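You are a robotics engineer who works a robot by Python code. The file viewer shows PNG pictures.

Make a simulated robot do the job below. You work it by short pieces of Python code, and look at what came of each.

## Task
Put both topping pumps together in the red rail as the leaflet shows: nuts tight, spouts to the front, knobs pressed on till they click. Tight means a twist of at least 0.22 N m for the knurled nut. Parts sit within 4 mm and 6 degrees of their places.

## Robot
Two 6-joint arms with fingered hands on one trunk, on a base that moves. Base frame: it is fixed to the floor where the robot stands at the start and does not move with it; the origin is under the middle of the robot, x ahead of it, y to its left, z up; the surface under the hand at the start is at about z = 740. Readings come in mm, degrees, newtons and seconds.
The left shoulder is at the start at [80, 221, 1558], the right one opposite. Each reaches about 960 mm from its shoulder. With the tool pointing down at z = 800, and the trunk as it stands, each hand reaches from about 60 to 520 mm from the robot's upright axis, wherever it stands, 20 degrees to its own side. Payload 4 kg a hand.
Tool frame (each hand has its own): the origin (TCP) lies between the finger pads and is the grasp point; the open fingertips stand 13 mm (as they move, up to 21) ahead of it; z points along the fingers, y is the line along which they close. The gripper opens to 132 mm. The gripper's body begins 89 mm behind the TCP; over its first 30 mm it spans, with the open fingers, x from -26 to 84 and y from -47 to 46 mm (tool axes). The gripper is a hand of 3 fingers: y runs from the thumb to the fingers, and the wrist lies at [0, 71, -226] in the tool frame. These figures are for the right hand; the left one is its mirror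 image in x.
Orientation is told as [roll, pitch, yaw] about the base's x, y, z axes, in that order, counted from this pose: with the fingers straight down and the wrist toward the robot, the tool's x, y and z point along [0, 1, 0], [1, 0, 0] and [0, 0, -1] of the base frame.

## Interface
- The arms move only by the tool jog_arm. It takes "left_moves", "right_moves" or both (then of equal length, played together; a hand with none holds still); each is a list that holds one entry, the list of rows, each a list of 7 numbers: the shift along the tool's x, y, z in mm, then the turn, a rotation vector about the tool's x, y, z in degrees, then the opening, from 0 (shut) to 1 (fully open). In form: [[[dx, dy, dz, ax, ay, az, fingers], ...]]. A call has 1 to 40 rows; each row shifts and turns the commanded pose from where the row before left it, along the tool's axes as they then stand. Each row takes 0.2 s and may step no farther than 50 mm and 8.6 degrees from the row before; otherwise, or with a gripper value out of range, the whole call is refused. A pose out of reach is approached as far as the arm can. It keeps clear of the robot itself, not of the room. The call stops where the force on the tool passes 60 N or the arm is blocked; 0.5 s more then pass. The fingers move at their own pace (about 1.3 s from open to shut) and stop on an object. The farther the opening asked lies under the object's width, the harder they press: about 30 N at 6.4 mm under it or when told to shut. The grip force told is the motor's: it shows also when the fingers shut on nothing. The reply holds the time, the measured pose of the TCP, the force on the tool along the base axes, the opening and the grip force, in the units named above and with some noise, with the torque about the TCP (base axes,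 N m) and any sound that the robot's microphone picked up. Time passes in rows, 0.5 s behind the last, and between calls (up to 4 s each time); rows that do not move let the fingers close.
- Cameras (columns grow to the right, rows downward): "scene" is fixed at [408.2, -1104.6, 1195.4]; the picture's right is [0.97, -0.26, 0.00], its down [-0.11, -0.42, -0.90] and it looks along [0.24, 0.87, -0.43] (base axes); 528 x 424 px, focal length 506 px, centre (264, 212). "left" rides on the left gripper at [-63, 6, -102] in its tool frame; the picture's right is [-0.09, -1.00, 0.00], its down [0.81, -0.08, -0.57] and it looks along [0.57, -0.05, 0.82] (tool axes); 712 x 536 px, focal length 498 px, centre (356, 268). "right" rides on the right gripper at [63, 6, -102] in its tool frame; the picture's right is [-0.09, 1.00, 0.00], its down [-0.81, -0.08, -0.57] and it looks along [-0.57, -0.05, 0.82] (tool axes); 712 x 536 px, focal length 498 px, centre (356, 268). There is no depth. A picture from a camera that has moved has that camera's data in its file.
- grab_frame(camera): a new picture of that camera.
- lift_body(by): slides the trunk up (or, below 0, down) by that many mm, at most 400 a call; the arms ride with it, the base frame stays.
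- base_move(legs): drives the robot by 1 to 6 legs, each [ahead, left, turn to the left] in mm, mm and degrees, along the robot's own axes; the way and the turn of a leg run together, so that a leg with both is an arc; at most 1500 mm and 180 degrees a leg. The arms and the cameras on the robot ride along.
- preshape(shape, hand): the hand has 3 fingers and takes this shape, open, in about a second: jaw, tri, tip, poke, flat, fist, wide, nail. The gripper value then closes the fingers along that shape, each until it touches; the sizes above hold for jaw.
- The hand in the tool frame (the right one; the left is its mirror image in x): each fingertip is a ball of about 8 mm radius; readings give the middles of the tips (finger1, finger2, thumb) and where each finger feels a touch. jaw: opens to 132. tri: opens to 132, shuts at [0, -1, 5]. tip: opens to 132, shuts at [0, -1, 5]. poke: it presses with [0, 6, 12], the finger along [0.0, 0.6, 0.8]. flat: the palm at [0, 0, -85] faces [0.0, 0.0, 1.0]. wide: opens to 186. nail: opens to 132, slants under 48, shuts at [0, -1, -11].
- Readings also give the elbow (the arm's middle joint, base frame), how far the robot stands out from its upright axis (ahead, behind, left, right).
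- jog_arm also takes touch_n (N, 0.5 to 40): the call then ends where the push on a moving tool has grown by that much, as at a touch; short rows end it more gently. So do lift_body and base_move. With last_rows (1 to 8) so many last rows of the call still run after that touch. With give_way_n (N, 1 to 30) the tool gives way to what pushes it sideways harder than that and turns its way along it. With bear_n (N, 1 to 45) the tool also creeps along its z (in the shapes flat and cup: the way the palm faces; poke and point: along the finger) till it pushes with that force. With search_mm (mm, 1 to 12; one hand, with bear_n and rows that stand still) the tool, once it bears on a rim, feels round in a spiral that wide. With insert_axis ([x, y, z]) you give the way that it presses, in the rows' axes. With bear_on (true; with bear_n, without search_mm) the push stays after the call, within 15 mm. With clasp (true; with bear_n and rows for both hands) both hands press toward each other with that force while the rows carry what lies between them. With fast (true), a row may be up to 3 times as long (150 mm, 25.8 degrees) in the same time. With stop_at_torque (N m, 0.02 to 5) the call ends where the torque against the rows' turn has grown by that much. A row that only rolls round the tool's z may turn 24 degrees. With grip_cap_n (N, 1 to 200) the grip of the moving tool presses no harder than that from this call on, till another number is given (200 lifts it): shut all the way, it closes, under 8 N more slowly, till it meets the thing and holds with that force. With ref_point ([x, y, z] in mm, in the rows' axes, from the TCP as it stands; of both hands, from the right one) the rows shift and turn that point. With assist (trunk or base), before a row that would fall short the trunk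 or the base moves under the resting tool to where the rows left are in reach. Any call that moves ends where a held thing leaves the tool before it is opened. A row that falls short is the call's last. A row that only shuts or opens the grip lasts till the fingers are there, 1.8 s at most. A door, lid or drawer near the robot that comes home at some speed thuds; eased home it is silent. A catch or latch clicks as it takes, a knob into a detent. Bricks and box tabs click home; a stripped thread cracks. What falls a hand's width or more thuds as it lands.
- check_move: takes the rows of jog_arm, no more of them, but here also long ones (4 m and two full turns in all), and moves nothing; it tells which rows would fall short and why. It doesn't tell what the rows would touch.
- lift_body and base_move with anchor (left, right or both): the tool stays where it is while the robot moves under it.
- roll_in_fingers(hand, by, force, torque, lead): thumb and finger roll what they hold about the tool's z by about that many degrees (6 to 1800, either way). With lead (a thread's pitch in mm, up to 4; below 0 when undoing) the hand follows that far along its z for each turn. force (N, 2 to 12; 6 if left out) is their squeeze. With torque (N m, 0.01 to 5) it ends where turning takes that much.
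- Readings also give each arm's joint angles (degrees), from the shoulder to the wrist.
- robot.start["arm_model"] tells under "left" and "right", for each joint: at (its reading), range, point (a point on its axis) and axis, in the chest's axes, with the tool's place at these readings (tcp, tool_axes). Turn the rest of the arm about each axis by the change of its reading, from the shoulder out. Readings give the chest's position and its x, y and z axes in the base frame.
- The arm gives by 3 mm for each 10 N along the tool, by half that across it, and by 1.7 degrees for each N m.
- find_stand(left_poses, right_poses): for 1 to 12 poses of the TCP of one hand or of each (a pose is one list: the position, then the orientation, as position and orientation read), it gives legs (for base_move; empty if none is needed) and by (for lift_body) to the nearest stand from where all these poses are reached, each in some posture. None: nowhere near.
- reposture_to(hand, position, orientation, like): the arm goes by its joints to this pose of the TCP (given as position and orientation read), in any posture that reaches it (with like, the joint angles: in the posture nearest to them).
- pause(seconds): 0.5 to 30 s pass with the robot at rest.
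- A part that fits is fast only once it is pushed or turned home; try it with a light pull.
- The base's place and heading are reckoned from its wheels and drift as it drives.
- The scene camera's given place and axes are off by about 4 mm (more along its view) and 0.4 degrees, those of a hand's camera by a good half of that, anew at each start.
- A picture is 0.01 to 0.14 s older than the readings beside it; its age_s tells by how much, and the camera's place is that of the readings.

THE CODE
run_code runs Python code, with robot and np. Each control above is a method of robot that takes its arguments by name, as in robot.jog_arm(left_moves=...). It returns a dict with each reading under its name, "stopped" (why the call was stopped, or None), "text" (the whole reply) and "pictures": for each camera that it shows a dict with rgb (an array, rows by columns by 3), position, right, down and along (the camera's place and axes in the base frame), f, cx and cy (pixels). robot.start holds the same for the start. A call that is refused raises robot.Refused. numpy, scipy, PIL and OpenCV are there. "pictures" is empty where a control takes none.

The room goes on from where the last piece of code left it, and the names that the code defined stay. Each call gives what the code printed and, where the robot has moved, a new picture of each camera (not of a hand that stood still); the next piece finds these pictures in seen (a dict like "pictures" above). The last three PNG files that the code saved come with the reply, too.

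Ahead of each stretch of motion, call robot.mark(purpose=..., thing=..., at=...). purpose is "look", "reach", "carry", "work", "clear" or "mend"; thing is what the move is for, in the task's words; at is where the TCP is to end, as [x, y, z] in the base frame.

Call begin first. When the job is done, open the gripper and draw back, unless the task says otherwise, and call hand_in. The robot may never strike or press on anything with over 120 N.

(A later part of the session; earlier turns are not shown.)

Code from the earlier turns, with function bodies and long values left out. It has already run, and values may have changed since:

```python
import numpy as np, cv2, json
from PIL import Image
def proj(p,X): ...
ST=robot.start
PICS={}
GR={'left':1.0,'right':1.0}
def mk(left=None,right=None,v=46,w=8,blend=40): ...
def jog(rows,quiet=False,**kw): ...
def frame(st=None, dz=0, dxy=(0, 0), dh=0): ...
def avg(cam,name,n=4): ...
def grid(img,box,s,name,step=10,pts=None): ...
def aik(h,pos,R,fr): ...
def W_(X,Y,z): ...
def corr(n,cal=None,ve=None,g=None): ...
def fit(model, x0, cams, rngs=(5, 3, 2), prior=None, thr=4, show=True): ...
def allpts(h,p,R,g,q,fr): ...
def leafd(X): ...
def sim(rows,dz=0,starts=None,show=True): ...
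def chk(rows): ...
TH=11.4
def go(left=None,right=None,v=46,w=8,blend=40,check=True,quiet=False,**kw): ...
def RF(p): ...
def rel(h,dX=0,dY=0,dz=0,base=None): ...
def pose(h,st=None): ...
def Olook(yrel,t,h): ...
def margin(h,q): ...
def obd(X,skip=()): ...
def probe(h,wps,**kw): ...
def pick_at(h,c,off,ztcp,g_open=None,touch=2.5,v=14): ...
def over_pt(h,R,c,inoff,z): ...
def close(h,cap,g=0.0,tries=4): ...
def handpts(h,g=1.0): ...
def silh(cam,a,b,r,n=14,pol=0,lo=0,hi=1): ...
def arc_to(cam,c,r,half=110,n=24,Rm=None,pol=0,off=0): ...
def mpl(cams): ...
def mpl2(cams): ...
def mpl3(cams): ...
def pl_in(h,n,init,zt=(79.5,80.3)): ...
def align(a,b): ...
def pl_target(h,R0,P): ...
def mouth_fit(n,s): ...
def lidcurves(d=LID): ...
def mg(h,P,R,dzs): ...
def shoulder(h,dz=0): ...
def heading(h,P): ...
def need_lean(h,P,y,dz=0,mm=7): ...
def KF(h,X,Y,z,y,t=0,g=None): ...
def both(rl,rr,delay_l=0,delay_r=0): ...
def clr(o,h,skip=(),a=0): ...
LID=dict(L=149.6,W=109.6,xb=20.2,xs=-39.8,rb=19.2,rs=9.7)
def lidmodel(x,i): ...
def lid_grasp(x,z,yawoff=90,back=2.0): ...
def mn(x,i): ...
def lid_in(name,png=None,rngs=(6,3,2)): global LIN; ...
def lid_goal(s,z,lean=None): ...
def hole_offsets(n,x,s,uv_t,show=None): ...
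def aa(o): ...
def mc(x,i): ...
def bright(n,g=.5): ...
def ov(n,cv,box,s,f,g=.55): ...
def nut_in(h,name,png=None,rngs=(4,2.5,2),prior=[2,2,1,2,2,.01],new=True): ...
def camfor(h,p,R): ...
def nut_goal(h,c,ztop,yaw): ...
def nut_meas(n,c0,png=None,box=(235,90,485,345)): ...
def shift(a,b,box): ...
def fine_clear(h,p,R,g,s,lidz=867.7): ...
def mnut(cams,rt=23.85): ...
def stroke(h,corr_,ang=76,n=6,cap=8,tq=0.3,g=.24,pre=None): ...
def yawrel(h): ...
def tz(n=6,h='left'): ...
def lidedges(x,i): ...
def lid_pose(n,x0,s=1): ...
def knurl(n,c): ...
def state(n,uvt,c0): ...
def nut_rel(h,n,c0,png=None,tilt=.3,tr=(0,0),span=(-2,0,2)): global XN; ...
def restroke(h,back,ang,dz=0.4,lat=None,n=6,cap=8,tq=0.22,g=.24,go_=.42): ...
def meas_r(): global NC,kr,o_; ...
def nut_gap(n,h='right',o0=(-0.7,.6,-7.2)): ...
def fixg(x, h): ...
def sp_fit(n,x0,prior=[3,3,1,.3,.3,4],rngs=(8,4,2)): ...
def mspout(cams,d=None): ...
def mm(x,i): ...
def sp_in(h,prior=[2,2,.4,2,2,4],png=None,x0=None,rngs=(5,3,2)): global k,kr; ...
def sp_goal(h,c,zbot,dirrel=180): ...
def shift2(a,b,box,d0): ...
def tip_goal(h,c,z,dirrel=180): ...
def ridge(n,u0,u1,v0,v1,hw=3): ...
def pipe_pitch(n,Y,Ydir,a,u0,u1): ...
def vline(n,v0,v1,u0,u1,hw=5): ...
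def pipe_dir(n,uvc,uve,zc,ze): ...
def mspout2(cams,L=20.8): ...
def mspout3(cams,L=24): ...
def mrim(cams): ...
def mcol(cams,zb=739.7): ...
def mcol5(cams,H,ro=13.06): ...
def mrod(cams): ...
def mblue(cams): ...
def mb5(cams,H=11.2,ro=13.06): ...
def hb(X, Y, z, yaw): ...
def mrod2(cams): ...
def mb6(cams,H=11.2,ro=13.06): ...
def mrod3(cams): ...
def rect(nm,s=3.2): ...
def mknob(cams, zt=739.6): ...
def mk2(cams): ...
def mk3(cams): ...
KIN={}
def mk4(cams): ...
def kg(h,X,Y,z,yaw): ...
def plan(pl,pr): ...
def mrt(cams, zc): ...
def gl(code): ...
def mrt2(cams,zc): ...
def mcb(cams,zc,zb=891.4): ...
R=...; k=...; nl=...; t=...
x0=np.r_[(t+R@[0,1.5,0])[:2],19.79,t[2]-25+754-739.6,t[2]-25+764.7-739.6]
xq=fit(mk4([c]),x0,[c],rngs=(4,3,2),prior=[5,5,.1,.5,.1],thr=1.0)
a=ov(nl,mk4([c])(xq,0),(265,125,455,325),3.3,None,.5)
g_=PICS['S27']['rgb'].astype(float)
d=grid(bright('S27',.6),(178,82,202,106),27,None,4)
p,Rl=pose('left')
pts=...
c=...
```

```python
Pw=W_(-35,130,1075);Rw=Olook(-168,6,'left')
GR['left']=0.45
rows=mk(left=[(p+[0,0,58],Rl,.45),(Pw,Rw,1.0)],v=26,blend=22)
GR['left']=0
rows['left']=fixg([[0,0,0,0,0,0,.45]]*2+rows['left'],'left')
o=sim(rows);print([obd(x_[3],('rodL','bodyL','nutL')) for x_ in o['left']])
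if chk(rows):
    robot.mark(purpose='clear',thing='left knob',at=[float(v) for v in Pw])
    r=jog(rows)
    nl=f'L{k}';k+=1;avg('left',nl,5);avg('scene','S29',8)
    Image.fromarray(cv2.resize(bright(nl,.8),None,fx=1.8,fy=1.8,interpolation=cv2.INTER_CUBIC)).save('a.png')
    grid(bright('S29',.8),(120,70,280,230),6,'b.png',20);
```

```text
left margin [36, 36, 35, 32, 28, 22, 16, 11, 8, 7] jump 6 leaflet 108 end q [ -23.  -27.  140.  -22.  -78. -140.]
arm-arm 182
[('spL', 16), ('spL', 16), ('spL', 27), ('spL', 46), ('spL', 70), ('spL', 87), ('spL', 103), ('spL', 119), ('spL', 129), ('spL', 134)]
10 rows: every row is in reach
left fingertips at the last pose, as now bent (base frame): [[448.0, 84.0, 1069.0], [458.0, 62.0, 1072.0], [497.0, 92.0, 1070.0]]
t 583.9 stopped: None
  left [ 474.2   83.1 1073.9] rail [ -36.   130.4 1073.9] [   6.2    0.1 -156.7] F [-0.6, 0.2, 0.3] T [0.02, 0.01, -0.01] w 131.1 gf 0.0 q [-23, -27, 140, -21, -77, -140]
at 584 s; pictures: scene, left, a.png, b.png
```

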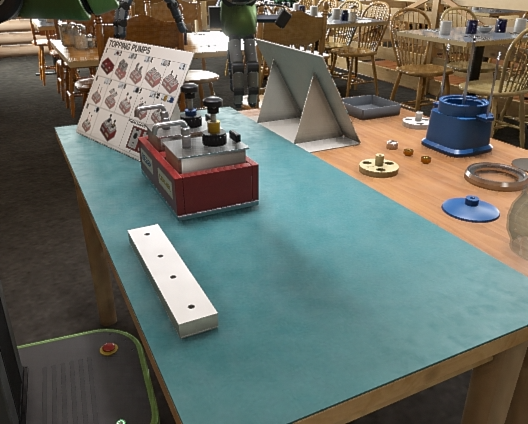

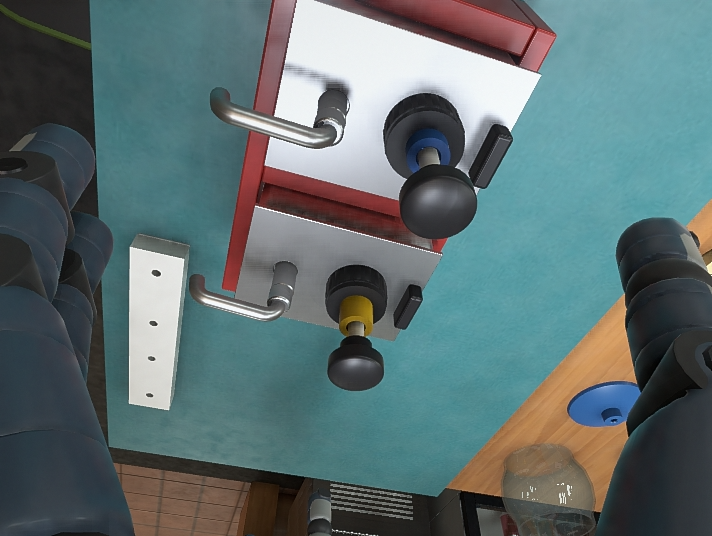

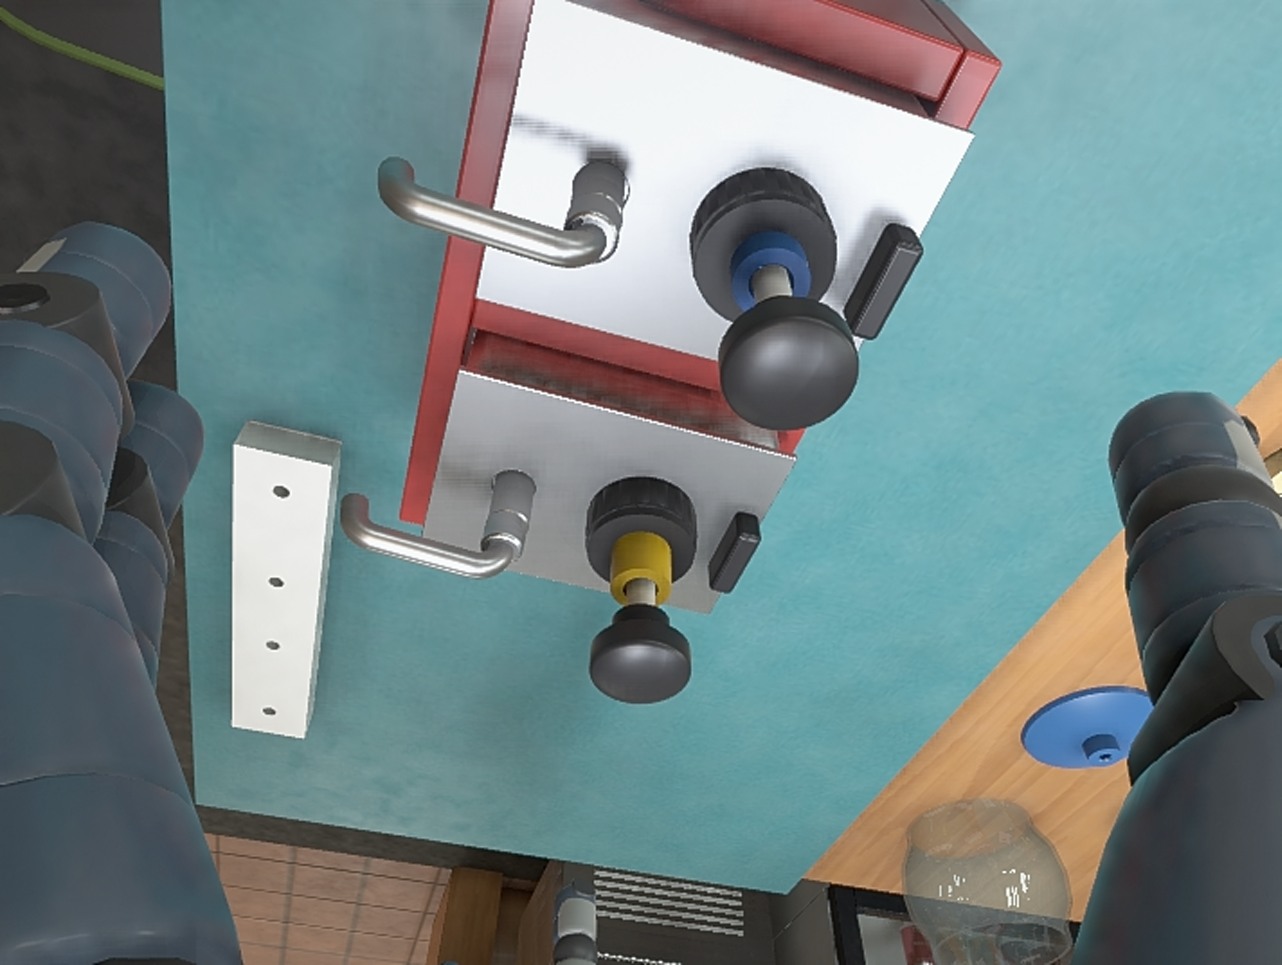

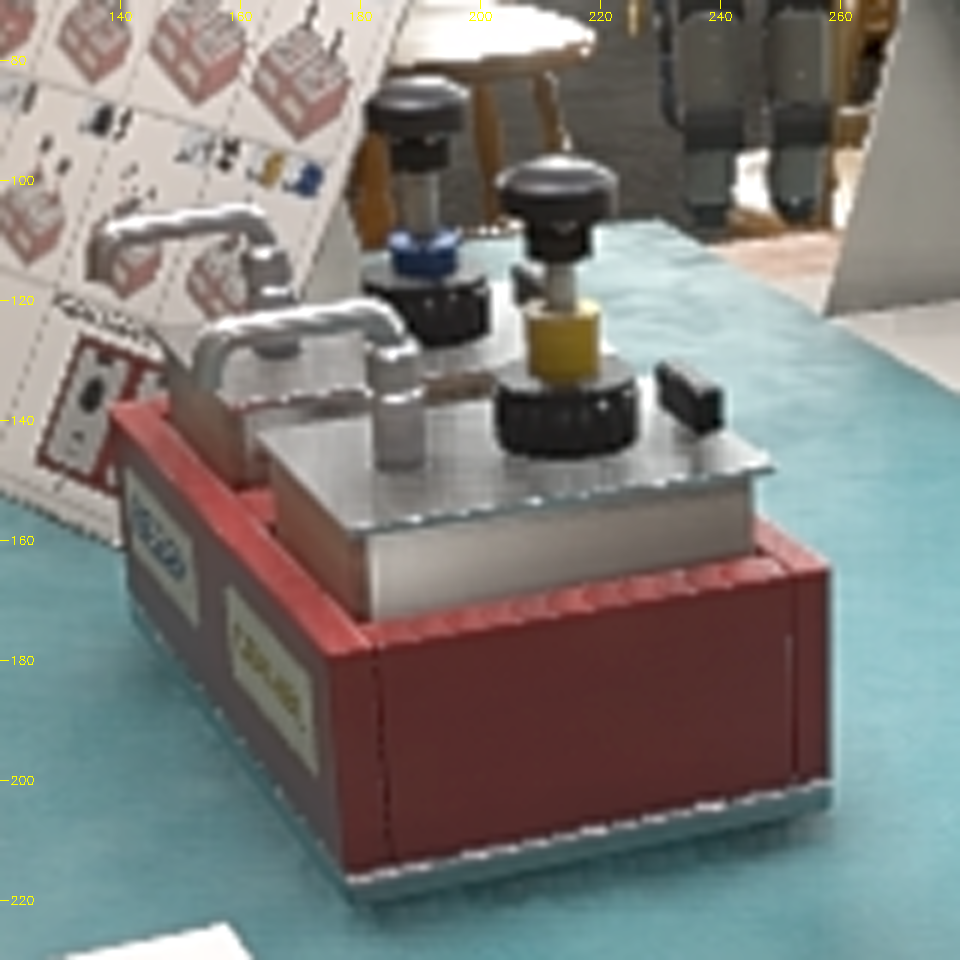

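```python
c=corr(nl)
# spouts: tube axis from its foot, and the pipe's straight part
def mpipe(c,z1=922.0,z2=919.5):
    def m(x,i):
        p=np.r_[x[:2],0];f=np.r_[np.cos(np.radians(x[2]+TH)),np.sin(np.radians(x[2]+TH)),0]
        return silh(c,p+f*18+[0,0,x[3]],p+f*56+[0,0,x[3]-2.6],5.4,n=16)+silh(c,p+[0,0,872],p+[0,0,892],8.8,n=8)+[arc_to(c,p+[0,0,894.5],8.7,60,10),arc_to(c,p+[0,0,908.7],8.6,60,10)]
    return m
cvs=[]
for Y_ in (74,-72):
    xs=fit(mpipe(c),np.r_[W_(-38.5,Y_,0)[:2],180,922],[c],rngs=(7,4,2),prior=[3,3,6,1.5],thr=2);print('spout',RF(np.r_[xs[:2],0]),'dir',round(xs[2],1),'z',round(xs[3],1));cvs+=mpipe(c)(xs,0)
print(LID)
for Y_ in (72.5,-72.5):
    xs=fit(lidedges,np.r_[W_(0,Y_,867.7),0,0,TH],[c],rngs=(7,4,2),prior=[4,4,.05,.05,.05,3],thr=3);print('lid',RF(xs[:3]),round(xs[5]-TH,1));cvs+=lidedges(xs,0)
ov(nl,cvs,(170,0,570,400),3,'a.png',.8)
s0=robot.start['pictures']['scene']['rgb'];s1=PICS['S29']['rgb']
Image.fromarray(cv2.resize(np.hstack([s0,s1]),None,fx=1.6,fy=1.6,interpolation=cv2.INTER_CUBIC)).save('b.png')
PICS['Sst']=dict(PICS['S29'],rgb=s0)
for tag,bx in (('leaflet',(85,45,125,110)),('rail',(185,185,255,222)),('block',(140,270,225,340)),('stand2',(275,60,362,152)),('blue thing',(425,95,495,158)),('disc',(440,192,500,225))): print(tag,shift('Sst','S29',bx))
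```

```text
fit [482.5   27.51 180.67 920.6 ] n 50 med 0.23
spout [-38.9  74.3   0. ] dir 180.7 z 920.6
fit [ 511.39 -115.71  188.92  915.59] n 51 med 0.49
spout [-38.9 -71.8   0. ] dir 188.9 z 915.6
{'L': 149.6, 'W': 109.6, 'xb': 20.2, 'xs': -39.8, 'rb': 19.2, 'rs': 9.7}
fit [522.91  34.19 867.63  -0.     0.01  11.73] n 73 med 0.16
lid [  2.   72.8 867.6] 0.3
fit [ 550.55 -108.68  867.7    -0.29    0.03   10.71] n 80 med 0.13
lid [  0.9 -72.7 867.7] -0.7
leaflet (array([0., 0.]), 0.982)
rail (array([-0.5,  0.1]), 0.288)
block (array([-0.2, -0. ]), 0.858)
stand2 (array([-0. ,  0.1]), 0.96)
blue thing (array([-0., -0.]), 0.989)
disc (array([ 0.1, -0.1]), 0.835)
at 584 s; pictures: a.png, b.png
```

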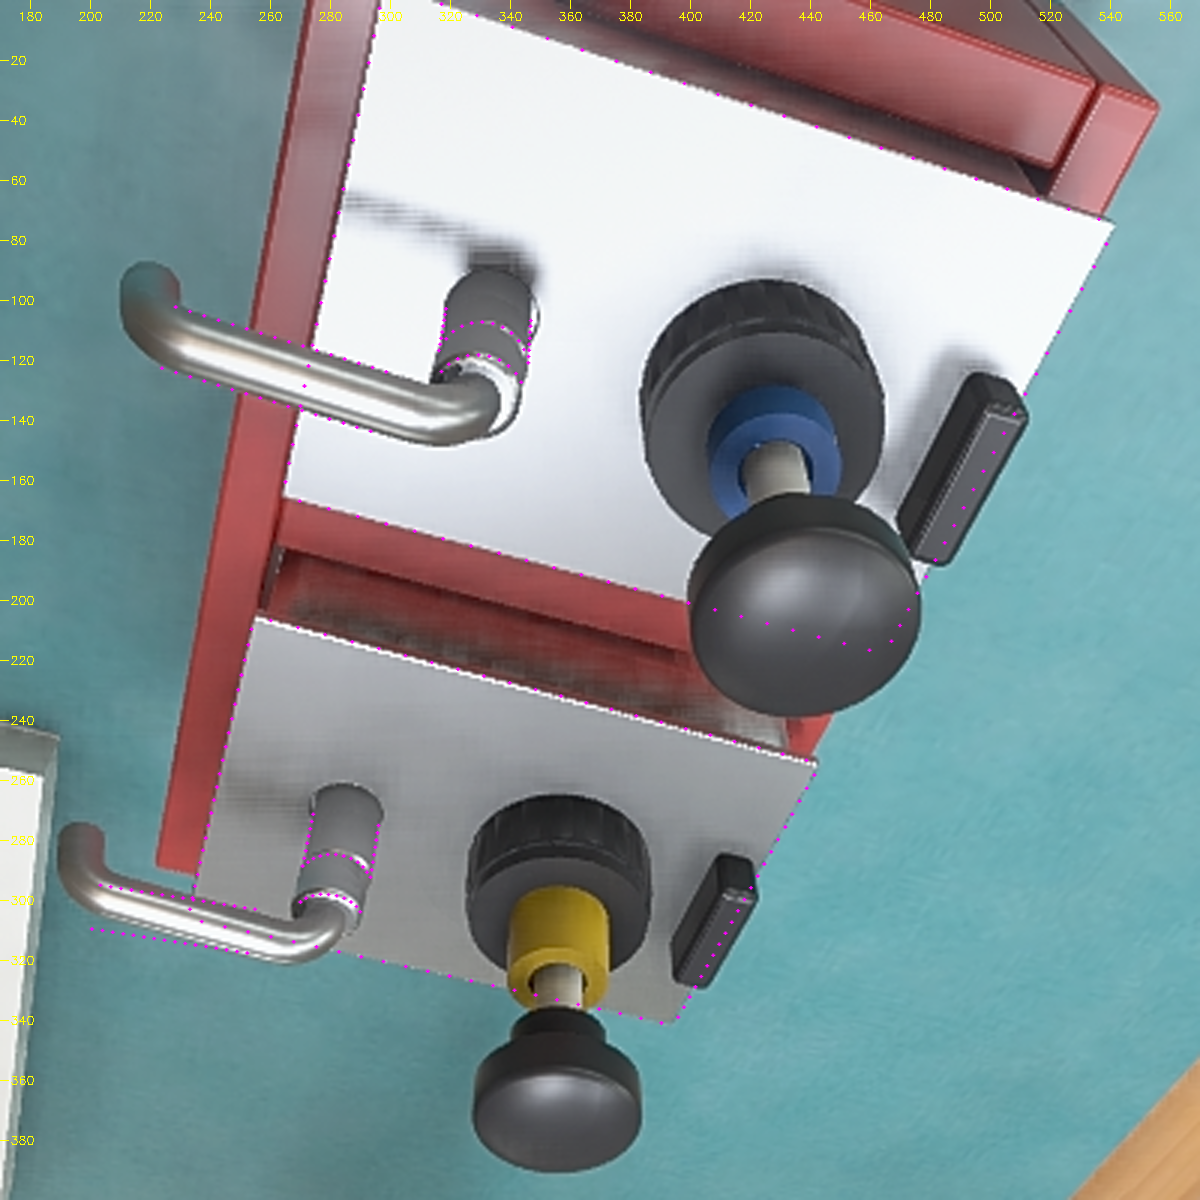

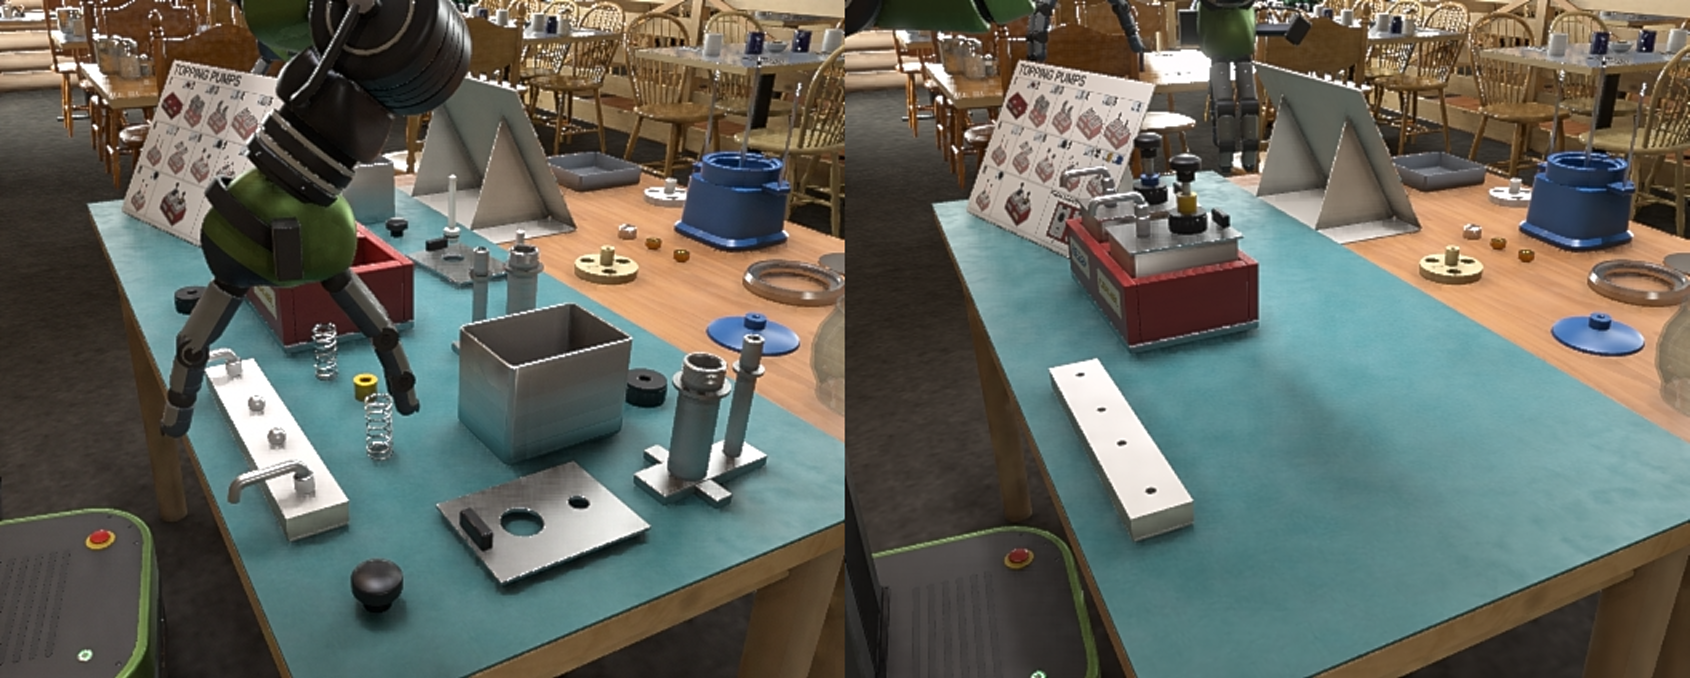

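```python
ims=[]
for nm in (nl,'R125','R117'):
    c=corr(nm)
    def m(x,i):
        p=W_(-38.9+x[0],-71.9+x[1],0);f=np.r_[np.cos(np.radians(x[2]+TH)),np.sin(np.radians(x[2]+TH)),0]
        return silh(c,p+f*(18 if nm==nl else 30)+[0,0,920.6 if nm==nl else 919.8],p+f*56+[0,0,918.0],5.4,n=16)
    xs=fit(m,[0,0,180],[c],rngs=(3,2),prior=[.3,.5,4],thr=2,show=False);print(nm,xs.round(1))
    uv=proj(c,W_(-80,-72,918));ims.append(cv2.resize(ov(nm,m(xs,0),(uv[0]-70,uv[1]-70,uv[0]+70,uv[1]+70),4,None,.8),(520,520)))
Image.fromarray(np.hstack(ims)).save('a.png')
print(ST['left_grip_width'],ST['right_grip_width'],RF(pose('left')[0]),RF(pose('right')[0]))
```

```text
L72 [ -0.   -2.6 179.1]
R125 [ -0.   -0.  177.9]
R117 [ -0.   -0.4 177.8]
131.1 88.5 [ -36.   130.4 1073.9] [  12.3 -230.3 1006.8]
at 584 s; pictures: a.png
```

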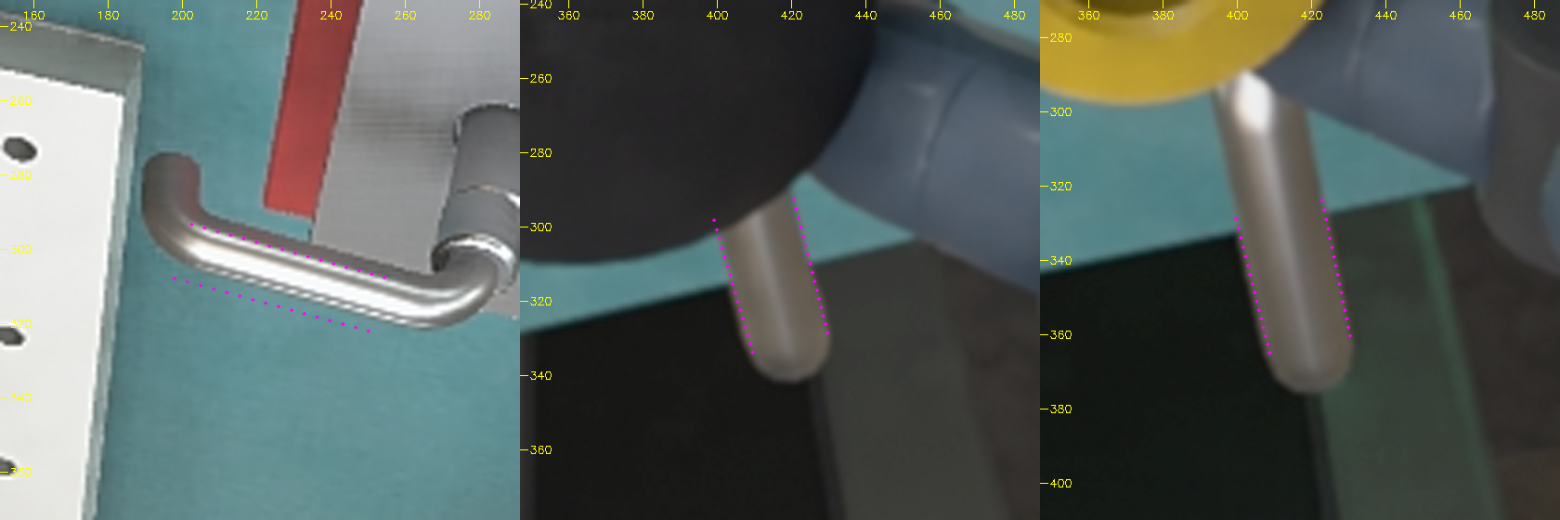

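Request:
hand_in()

```text
Handed in.
```

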